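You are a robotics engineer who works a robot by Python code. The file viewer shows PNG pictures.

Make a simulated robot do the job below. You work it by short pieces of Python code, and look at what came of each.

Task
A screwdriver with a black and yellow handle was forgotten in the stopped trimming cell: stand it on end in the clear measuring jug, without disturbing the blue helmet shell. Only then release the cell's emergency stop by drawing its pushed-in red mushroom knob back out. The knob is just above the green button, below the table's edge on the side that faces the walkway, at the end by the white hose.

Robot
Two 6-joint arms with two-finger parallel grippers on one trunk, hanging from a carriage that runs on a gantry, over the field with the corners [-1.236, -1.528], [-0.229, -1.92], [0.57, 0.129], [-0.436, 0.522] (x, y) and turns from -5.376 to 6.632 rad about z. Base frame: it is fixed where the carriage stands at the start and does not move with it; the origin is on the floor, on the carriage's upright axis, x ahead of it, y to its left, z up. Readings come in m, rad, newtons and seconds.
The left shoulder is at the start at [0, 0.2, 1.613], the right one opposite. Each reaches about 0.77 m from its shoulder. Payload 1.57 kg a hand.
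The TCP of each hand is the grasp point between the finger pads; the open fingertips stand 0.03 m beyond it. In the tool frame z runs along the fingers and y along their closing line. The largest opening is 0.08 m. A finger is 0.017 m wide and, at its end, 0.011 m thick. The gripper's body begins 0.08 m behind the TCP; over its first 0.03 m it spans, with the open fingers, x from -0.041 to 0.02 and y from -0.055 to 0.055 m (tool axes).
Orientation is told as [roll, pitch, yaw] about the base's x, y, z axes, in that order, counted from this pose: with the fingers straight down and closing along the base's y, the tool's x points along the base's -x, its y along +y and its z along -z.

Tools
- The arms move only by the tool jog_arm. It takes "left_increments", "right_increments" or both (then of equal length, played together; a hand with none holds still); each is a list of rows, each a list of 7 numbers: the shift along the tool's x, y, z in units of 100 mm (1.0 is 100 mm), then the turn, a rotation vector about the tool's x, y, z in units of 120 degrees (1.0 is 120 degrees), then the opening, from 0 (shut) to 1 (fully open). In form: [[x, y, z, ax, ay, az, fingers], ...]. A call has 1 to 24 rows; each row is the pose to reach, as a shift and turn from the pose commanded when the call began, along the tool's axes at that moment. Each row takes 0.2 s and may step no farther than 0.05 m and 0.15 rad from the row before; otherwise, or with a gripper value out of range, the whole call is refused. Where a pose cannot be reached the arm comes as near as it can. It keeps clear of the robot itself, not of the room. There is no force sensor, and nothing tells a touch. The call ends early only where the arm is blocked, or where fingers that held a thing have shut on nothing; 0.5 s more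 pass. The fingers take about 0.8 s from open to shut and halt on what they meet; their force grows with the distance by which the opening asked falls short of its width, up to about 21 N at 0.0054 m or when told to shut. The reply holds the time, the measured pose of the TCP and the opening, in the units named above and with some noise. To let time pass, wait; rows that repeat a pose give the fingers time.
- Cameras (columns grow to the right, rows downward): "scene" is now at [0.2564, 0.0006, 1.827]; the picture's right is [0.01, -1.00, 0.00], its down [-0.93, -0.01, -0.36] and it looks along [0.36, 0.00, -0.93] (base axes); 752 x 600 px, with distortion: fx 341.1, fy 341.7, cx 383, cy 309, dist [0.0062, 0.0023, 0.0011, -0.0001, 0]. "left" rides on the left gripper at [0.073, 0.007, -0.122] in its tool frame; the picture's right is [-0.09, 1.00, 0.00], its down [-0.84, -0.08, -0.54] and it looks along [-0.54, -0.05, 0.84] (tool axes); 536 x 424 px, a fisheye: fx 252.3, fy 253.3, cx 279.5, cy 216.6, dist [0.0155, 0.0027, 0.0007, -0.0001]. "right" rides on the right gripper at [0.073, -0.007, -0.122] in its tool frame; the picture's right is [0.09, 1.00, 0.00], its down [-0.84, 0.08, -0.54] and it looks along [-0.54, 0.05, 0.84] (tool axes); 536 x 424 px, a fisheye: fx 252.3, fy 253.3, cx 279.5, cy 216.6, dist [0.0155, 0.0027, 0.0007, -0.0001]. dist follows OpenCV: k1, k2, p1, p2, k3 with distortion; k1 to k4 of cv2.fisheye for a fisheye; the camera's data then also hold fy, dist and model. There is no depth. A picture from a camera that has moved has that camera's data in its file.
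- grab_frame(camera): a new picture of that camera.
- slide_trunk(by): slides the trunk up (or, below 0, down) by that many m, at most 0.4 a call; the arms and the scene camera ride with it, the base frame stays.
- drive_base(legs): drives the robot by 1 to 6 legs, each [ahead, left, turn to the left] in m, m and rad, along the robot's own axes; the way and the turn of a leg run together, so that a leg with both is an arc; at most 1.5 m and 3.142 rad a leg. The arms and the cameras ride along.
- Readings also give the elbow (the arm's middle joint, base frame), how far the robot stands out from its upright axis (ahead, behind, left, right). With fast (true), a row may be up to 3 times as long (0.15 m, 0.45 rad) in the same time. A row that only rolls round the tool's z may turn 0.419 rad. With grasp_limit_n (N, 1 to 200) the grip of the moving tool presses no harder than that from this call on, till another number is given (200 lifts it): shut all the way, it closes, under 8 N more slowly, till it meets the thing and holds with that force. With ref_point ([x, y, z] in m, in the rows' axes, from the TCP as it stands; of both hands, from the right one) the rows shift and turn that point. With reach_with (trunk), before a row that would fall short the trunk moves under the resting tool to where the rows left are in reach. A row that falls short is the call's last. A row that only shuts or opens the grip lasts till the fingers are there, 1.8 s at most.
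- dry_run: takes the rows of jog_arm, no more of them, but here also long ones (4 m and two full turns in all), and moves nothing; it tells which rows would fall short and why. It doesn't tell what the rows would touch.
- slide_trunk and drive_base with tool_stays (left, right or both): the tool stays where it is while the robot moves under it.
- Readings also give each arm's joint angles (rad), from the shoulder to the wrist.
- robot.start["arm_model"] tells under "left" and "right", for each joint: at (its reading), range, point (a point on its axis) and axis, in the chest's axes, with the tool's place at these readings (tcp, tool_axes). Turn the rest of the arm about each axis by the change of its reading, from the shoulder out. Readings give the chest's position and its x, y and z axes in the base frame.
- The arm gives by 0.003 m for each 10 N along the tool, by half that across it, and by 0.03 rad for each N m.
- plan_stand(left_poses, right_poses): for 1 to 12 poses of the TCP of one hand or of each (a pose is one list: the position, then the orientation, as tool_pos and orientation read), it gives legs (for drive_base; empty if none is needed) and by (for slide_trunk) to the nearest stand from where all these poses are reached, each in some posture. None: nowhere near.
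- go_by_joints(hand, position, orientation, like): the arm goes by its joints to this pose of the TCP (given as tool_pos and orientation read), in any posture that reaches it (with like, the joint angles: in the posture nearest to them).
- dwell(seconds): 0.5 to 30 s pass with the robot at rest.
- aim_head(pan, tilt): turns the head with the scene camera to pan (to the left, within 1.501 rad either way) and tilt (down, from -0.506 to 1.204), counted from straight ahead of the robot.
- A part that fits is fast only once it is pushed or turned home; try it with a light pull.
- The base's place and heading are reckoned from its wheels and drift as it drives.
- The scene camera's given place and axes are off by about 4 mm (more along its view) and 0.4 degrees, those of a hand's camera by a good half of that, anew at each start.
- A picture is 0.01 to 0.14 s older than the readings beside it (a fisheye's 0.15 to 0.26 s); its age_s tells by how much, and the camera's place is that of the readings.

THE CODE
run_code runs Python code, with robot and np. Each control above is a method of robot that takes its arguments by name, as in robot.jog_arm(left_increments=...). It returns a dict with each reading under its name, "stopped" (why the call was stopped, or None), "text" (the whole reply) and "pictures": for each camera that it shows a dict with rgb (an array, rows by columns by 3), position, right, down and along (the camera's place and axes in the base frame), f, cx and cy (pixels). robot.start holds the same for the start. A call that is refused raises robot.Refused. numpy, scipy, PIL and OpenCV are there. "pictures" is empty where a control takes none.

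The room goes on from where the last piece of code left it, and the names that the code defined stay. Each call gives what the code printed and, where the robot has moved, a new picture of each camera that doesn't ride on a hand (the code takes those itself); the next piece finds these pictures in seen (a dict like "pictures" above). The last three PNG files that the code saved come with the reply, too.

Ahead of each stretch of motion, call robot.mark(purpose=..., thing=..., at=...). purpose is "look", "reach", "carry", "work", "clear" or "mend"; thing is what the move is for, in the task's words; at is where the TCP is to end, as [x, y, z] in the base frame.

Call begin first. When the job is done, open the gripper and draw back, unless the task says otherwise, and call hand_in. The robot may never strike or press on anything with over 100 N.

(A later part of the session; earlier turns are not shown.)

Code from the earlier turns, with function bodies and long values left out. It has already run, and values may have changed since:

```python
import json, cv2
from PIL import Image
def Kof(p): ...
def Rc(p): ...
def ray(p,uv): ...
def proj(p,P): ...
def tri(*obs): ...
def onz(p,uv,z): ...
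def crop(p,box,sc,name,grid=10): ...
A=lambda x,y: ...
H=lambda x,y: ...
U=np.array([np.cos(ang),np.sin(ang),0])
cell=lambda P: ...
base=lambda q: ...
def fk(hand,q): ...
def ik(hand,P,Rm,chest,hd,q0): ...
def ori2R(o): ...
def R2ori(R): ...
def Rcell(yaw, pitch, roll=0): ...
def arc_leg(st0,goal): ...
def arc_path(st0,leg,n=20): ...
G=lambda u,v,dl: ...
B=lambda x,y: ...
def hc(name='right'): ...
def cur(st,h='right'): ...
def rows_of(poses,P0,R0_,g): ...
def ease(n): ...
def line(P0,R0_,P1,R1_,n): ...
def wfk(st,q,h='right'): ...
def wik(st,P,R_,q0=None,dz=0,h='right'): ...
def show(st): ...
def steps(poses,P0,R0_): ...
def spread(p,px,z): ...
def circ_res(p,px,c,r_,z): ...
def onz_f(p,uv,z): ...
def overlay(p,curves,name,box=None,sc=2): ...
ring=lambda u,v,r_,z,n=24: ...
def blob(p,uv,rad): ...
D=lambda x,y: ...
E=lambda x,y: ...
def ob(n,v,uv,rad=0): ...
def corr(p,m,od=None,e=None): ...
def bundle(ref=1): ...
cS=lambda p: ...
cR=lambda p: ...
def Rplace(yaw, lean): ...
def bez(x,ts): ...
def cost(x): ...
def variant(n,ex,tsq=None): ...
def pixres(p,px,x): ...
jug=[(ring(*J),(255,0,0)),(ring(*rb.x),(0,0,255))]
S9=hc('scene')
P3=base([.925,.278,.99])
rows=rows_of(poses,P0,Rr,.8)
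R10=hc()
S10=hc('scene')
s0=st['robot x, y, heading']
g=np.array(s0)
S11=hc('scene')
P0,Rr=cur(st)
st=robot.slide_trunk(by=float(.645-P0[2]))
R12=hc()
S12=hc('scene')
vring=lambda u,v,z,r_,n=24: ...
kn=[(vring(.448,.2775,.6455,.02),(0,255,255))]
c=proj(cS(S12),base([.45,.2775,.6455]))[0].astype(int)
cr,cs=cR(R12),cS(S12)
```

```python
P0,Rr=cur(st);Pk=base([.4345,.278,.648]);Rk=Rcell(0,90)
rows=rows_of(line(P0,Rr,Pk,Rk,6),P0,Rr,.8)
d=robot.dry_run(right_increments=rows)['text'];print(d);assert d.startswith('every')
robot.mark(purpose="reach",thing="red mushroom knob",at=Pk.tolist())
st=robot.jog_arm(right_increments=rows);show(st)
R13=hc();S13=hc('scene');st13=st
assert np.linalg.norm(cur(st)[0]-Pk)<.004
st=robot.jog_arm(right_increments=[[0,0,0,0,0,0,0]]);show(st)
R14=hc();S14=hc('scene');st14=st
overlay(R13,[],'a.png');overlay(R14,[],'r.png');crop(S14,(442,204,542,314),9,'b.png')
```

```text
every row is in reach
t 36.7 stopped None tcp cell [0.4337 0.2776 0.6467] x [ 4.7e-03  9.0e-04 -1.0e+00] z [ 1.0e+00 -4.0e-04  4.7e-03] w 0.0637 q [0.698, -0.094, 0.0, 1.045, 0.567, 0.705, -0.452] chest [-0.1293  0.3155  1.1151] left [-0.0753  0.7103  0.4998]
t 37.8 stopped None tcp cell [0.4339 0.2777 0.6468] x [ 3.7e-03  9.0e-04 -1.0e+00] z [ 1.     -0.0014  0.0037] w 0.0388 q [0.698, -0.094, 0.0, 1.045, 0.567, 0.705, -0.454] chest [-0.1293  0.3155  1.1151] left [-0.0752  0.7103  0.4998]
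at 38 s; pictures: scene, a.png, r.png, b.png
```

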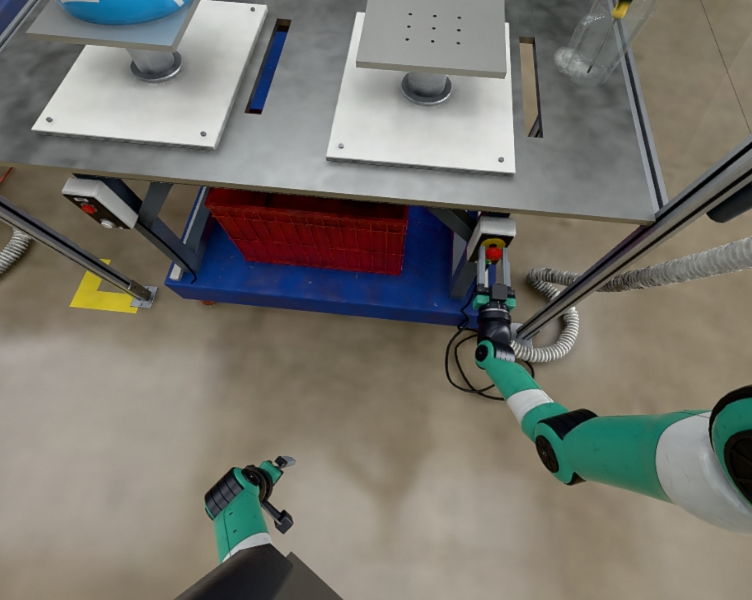

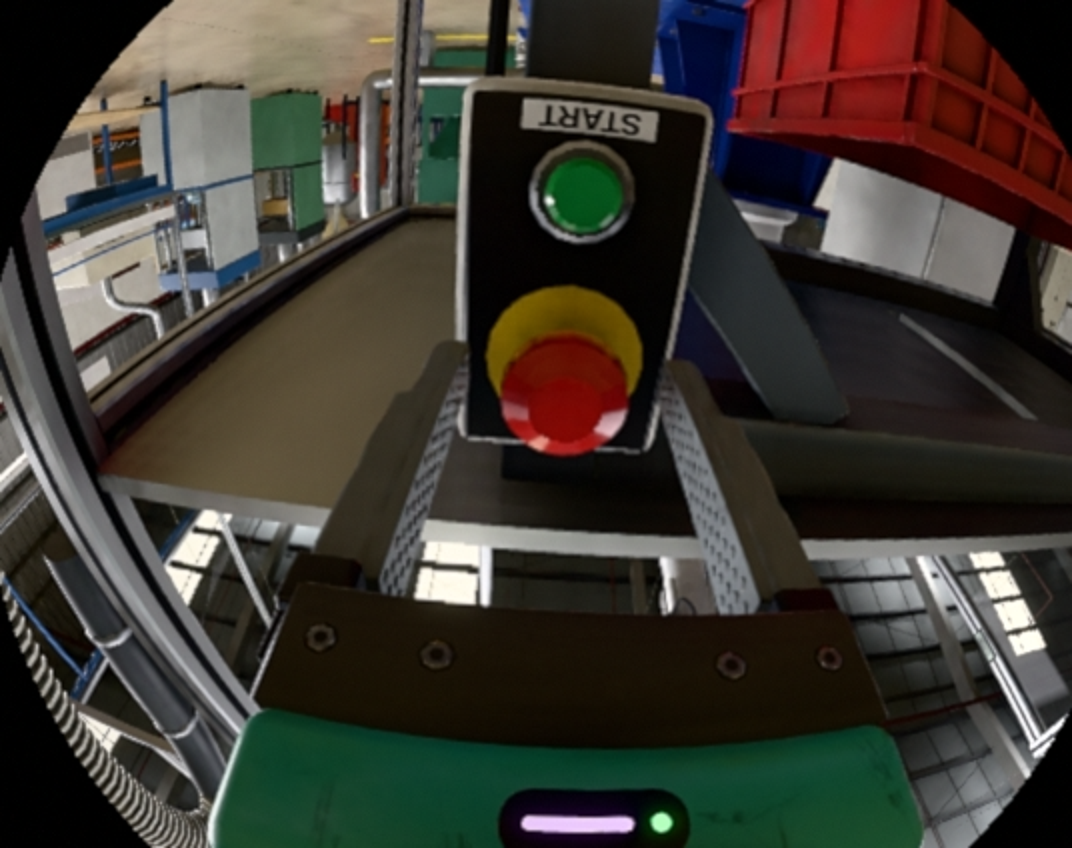

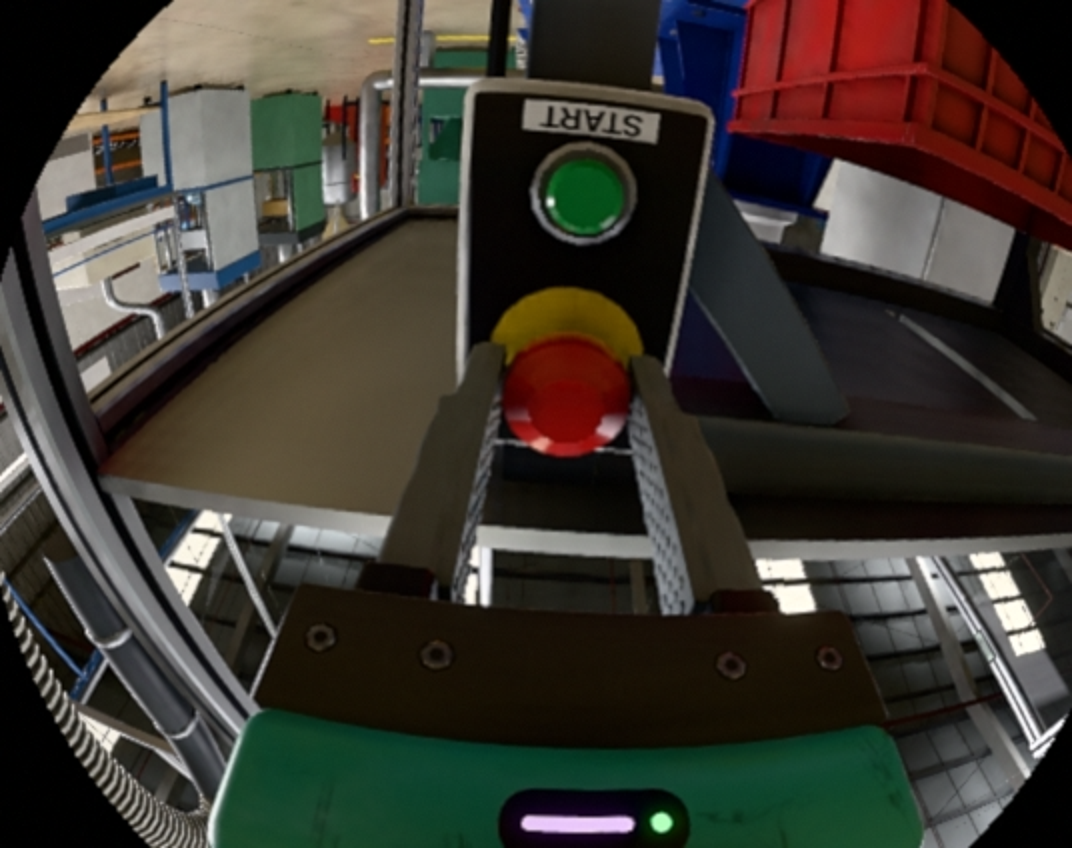

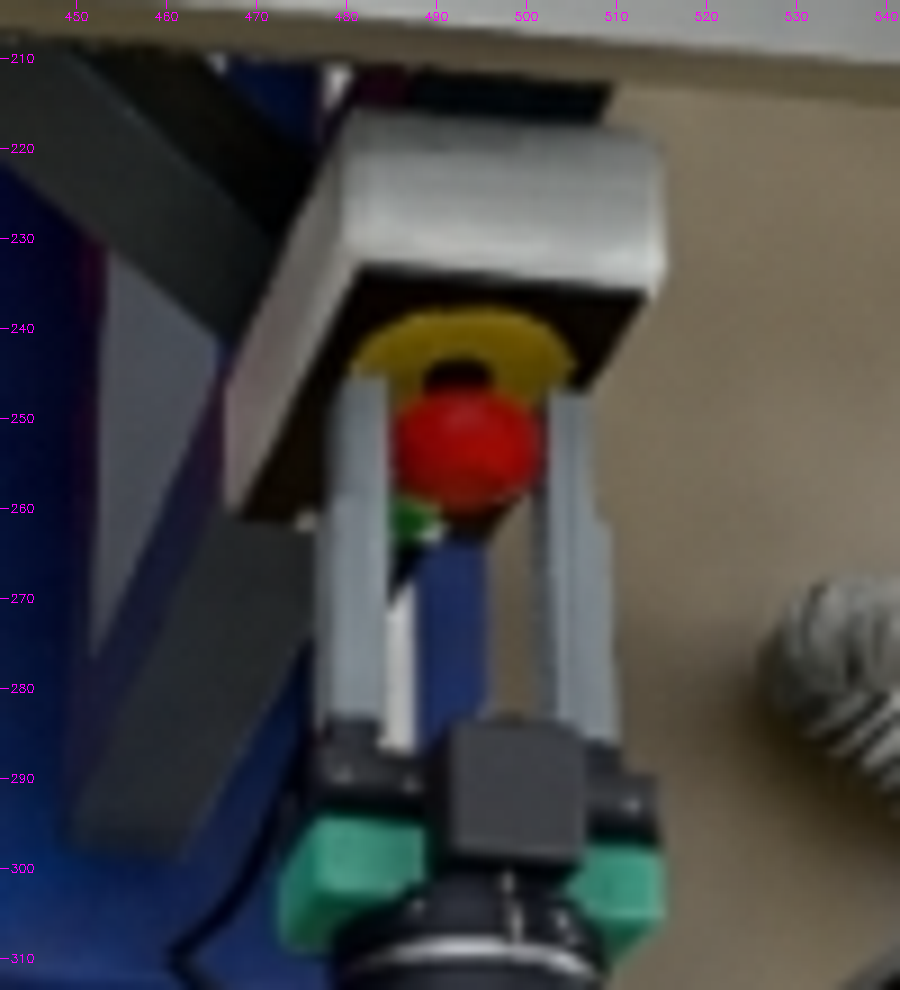

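```python
robot.mark(purpose="work",thing="red mushroom knob",at=base([.421,.278,.647]).tolist())
st=robot.jog_arm(right_increments=[[0,0,-z,0,0,0,0] for z in(.025,.055,.085,.11,.13)]);show(st)
R15=hc();S15=hc('scene')
def red(p,box):
    a=p['rgb'][box[1]:box[3],box[0]:box[2]].astype(float);m=(a[...,0]>70)&(a[...,1]<.45*a[...,0])
    n,lab,stt,cen=cv2.connectedComponentsWithStats(m.astype(np.uint8));i=1+np.argmax(stt[1:,4])
    hull=cv2.convexHull(np.argwhere(lab==i)[:,::-1].astype(np.int32));mm=cv2.moments(hull)
    return np.array([mm['m10']/mm['m00']+box[0],mm['m01']/mm['m00']+box[1]]).round(2),mm['m00']
for p in(S12,S14,S15): c=red(p,(475,235,510,280));print(c,cell(onz(cS(p),c[0],.648)))
for p in(R14,R15): print(red(p,(240,140,325,240)))
overlay(R15,[],'r.png');crop(S15,(442,204,542,314),9,'b.png')
```

```text
t 39.1 stopped None tcp cell [0.4236 0.2765 0.648 ] x [ 8.8e-03  9.0e-04 -1.0e+00] z [ 1.     -0.0024  0.0088] w 0.0388 q [0.668, -0.126, 0.0, 1.07, 0.6, 0.73, -0.475] chest [-0.1293  0.3151  1.1152] left [-0.0754  0.7099  0.4997]
(array([492.67, 253.17]), 179.5) [0.4515 0.2775 0.648 ]
(array([493.51, 253.09]), 159.0) [0.4522 0.2757 0.648 ]
(array([493.41, 257.68]), 160.0) [0.44   0.2757 0.648 ]
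(array([282.37, 197.48]), 2866.0)
(array([282.4 , 196.81]), 2969.5)
at 39 s; pictures: scene, r.png, b.png
```

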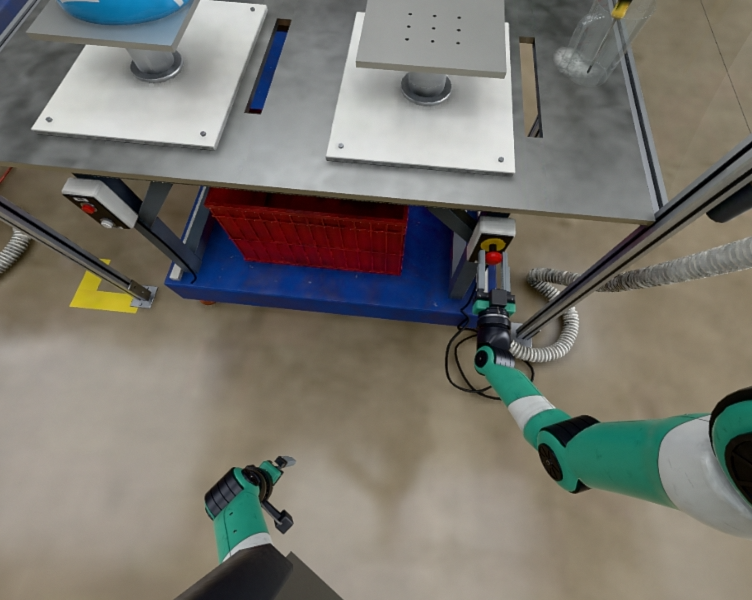

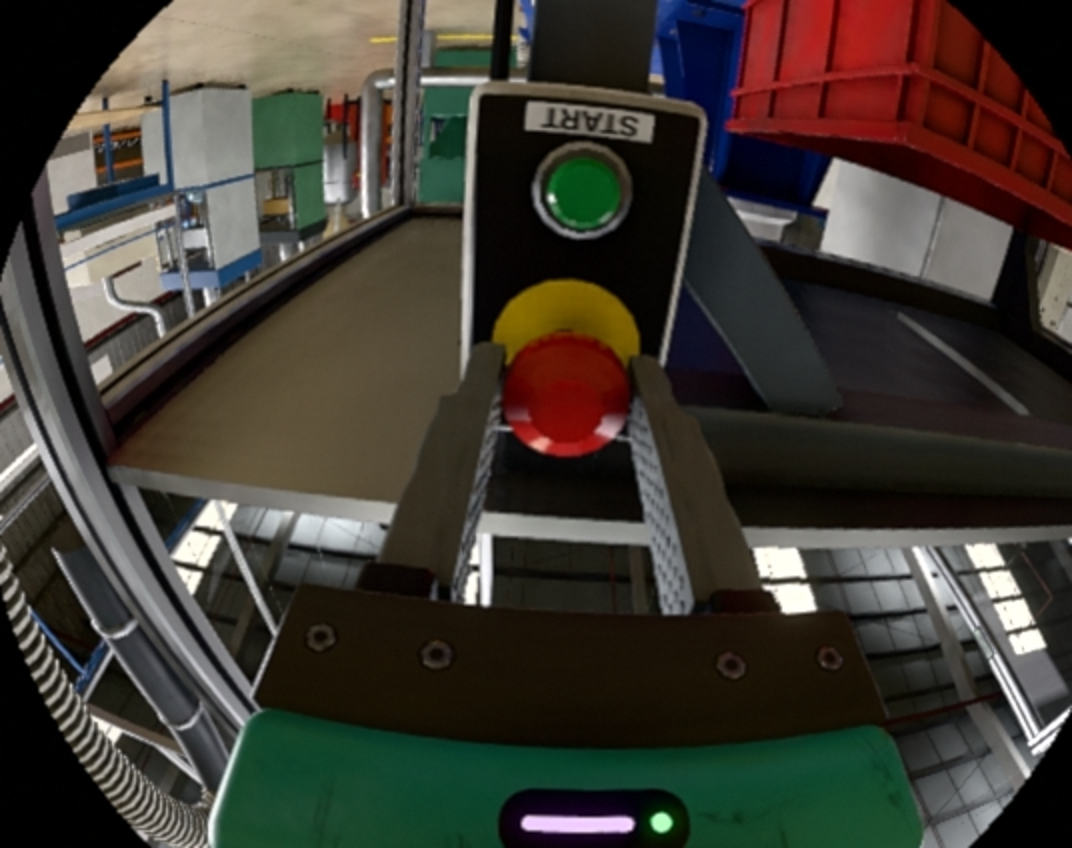

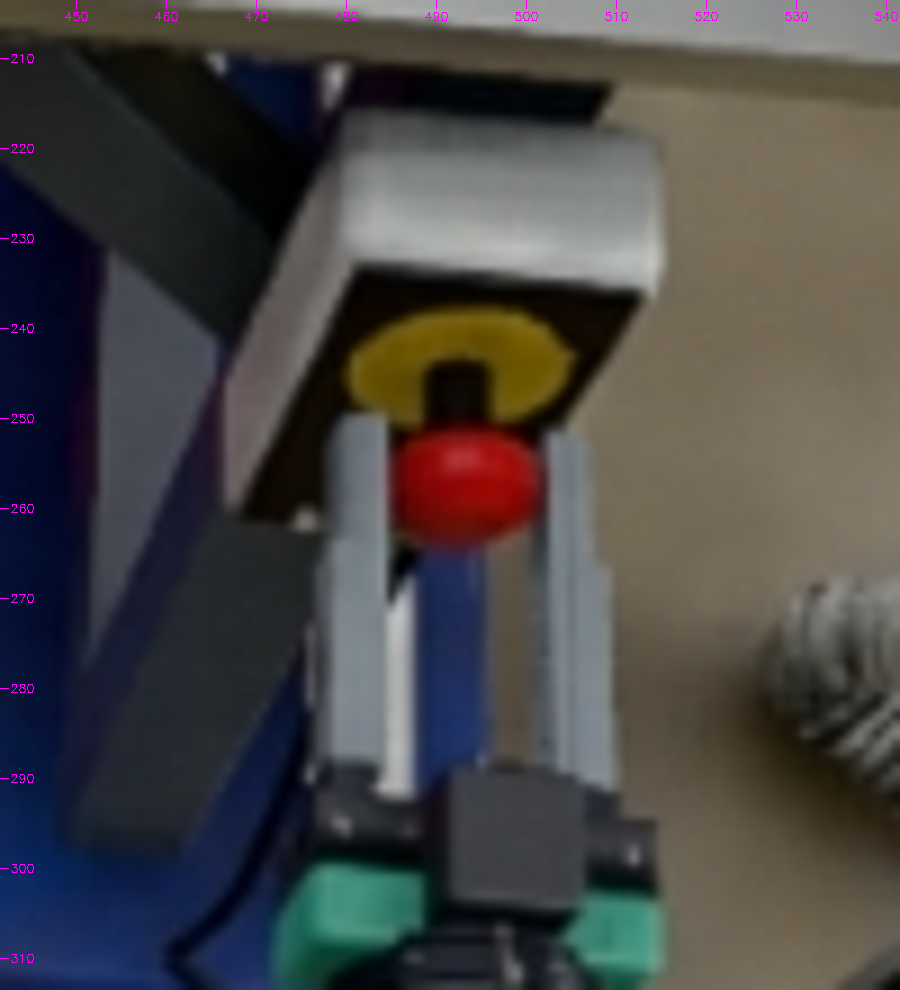

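```python
st=robot.jog_arm(right_increments=[[0,0,-z,0,0,0,0] for z in(.02,.04)]);show(st)
R16=hc();S16=hc('scene')
c=red(S16,(475,235,510,280));print(c,cell(onz(cS(S16),c[0],.648)));print(red(R16,(240,140,325,240)))
crop(S16,(442,204,542,314),9,'b.png')
```

```text
t 39.7 stopped None tcp cell [0.4236 0.2765 0.6481] x [ 2.8e-03  5.0e-04 -1.0e+00] z [ 1.     -0.0034  0.0028] w 0.0388 q [0.661, -0.134, 0.0, 1.082, 0.614, 0.726, -0.487] chest [-0.1277  0.3143  1.1147] left [-0.0725  0.7099  0.5016]
(array([493.13, 258.8 ]), 163.0) [0.4398 0.2763 0.648 ]
(array([282.4 , 196.76]), 2970.5)
at 40 s; pictures: scene, b.png
```

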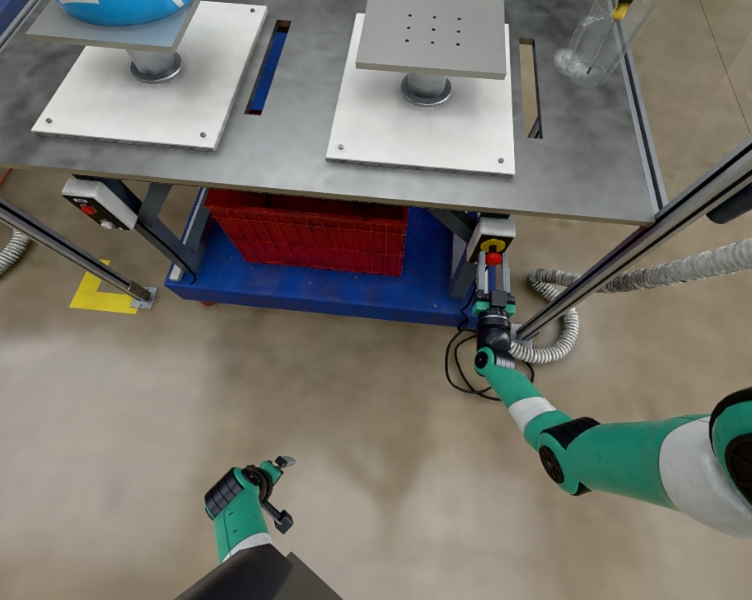

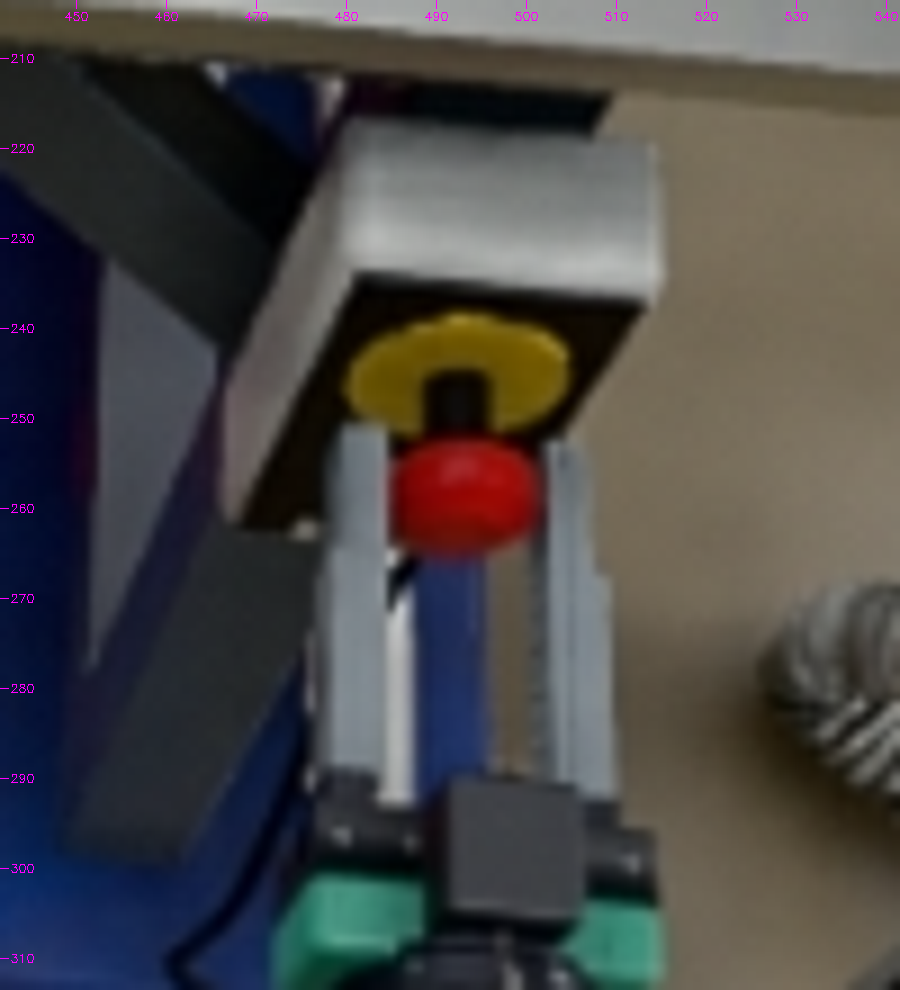

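```python
P0,Rr=cur(st)
rows=[[0,0,0,0,0,0,.75]]+[[0,0,-.8*float(t),0,0,0,1] for t in ease(6)]
d=robot.dry_run(right_increments=rows)['text'];print(d);assert d.startswith('every')
robot.mark(purpose="clear",thing="red mushroom knob",at=(P0-.085*Rr[:,2]).tolist())
st=robot.jog_arm(right_increments=rows);show(st)
R17=hc();S17=hc('scene')
c=red(S17,(475,235,510,280));print(c,cell(onz(cS(S17),c[0],.648)))
Image.fromarray(np.hstack([S12['rgb'][204:314,450:530],S17['rgb'][204:314,450:530]])).resize((1120,770),Image.BICUBIC).save('a.png')
overlay(cS(S17),jug,'b.png',(530,0,680,110),7)
```

```text
every row is in reach
t 42.0 stopped None tcp cell [0.339  0.2782 0.6454] x [ 1.7e-03  6.0e-04 -1.0e+00] z [ 1.     -0.0044  0.0017] w 0.0797 q [0.318, -0.339, 0.0, 1.234, 0.967, 0.956, -0.698] chest [-0.1296  0.3167  1.1154] left [-0.0755  0.7103  0.5013]
(array([492.8 , 257.57]), 179.0) [0.4402 0.2775 0.648 ]
at 42 s; pictures: scene, a.png, b.png
```

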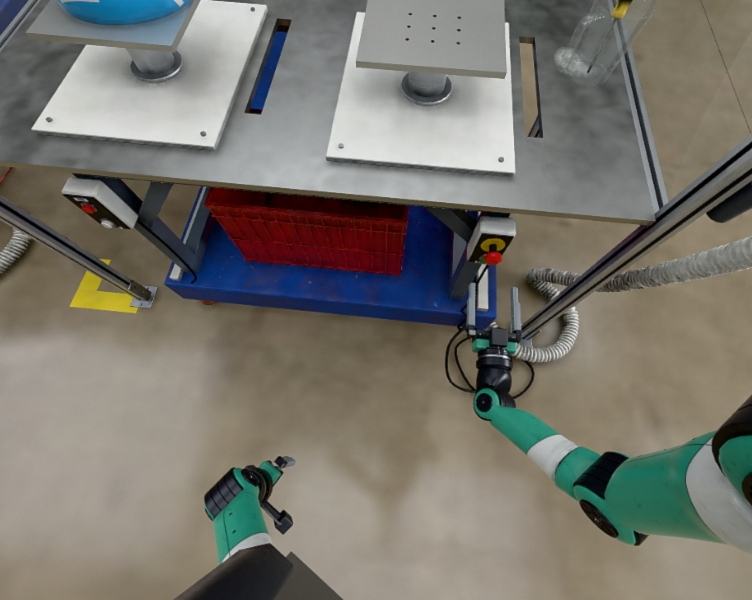

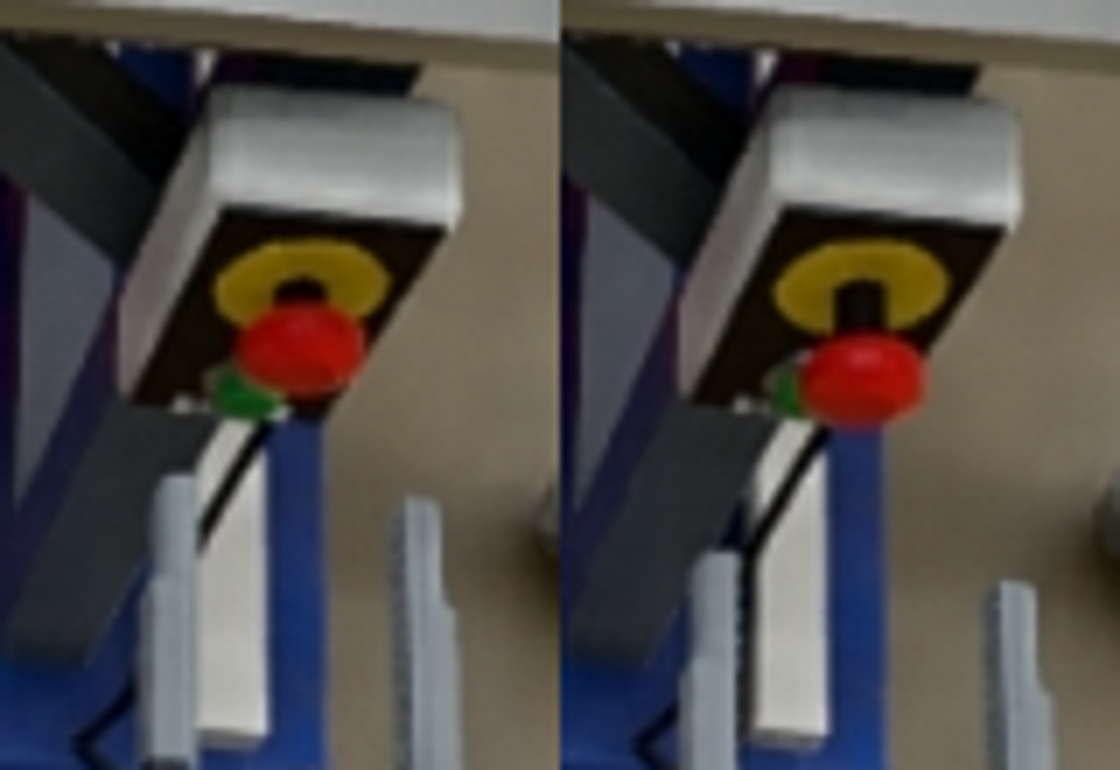

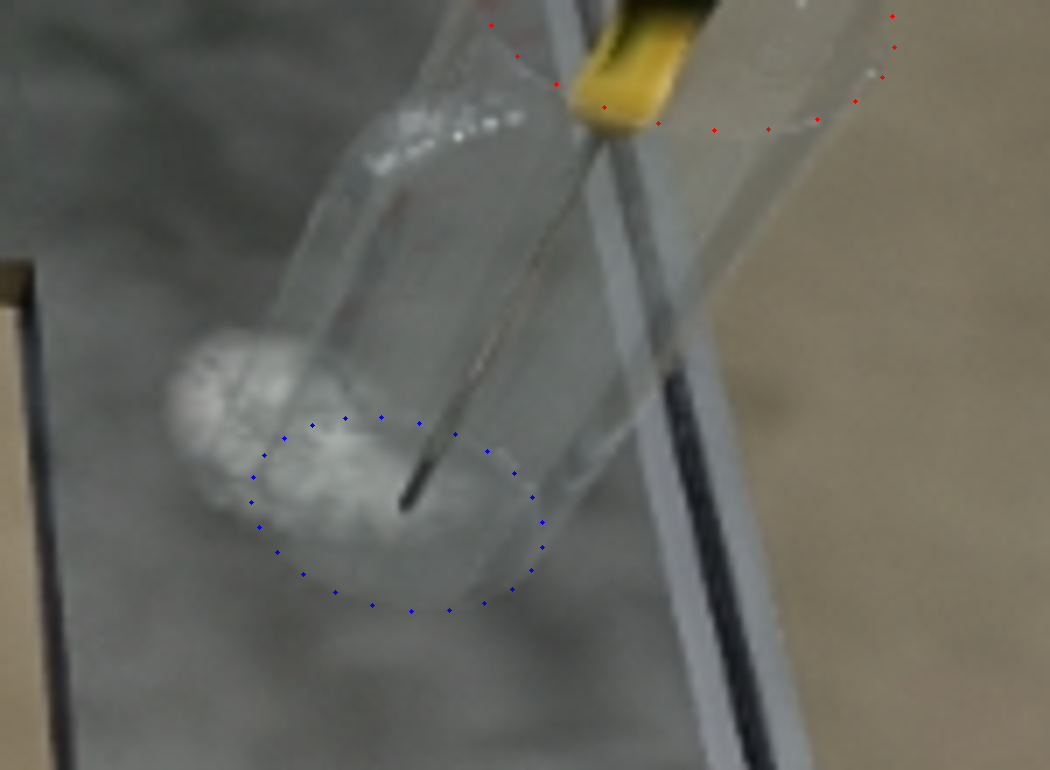

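Request:
hand_in()

```text
Handed in.
```

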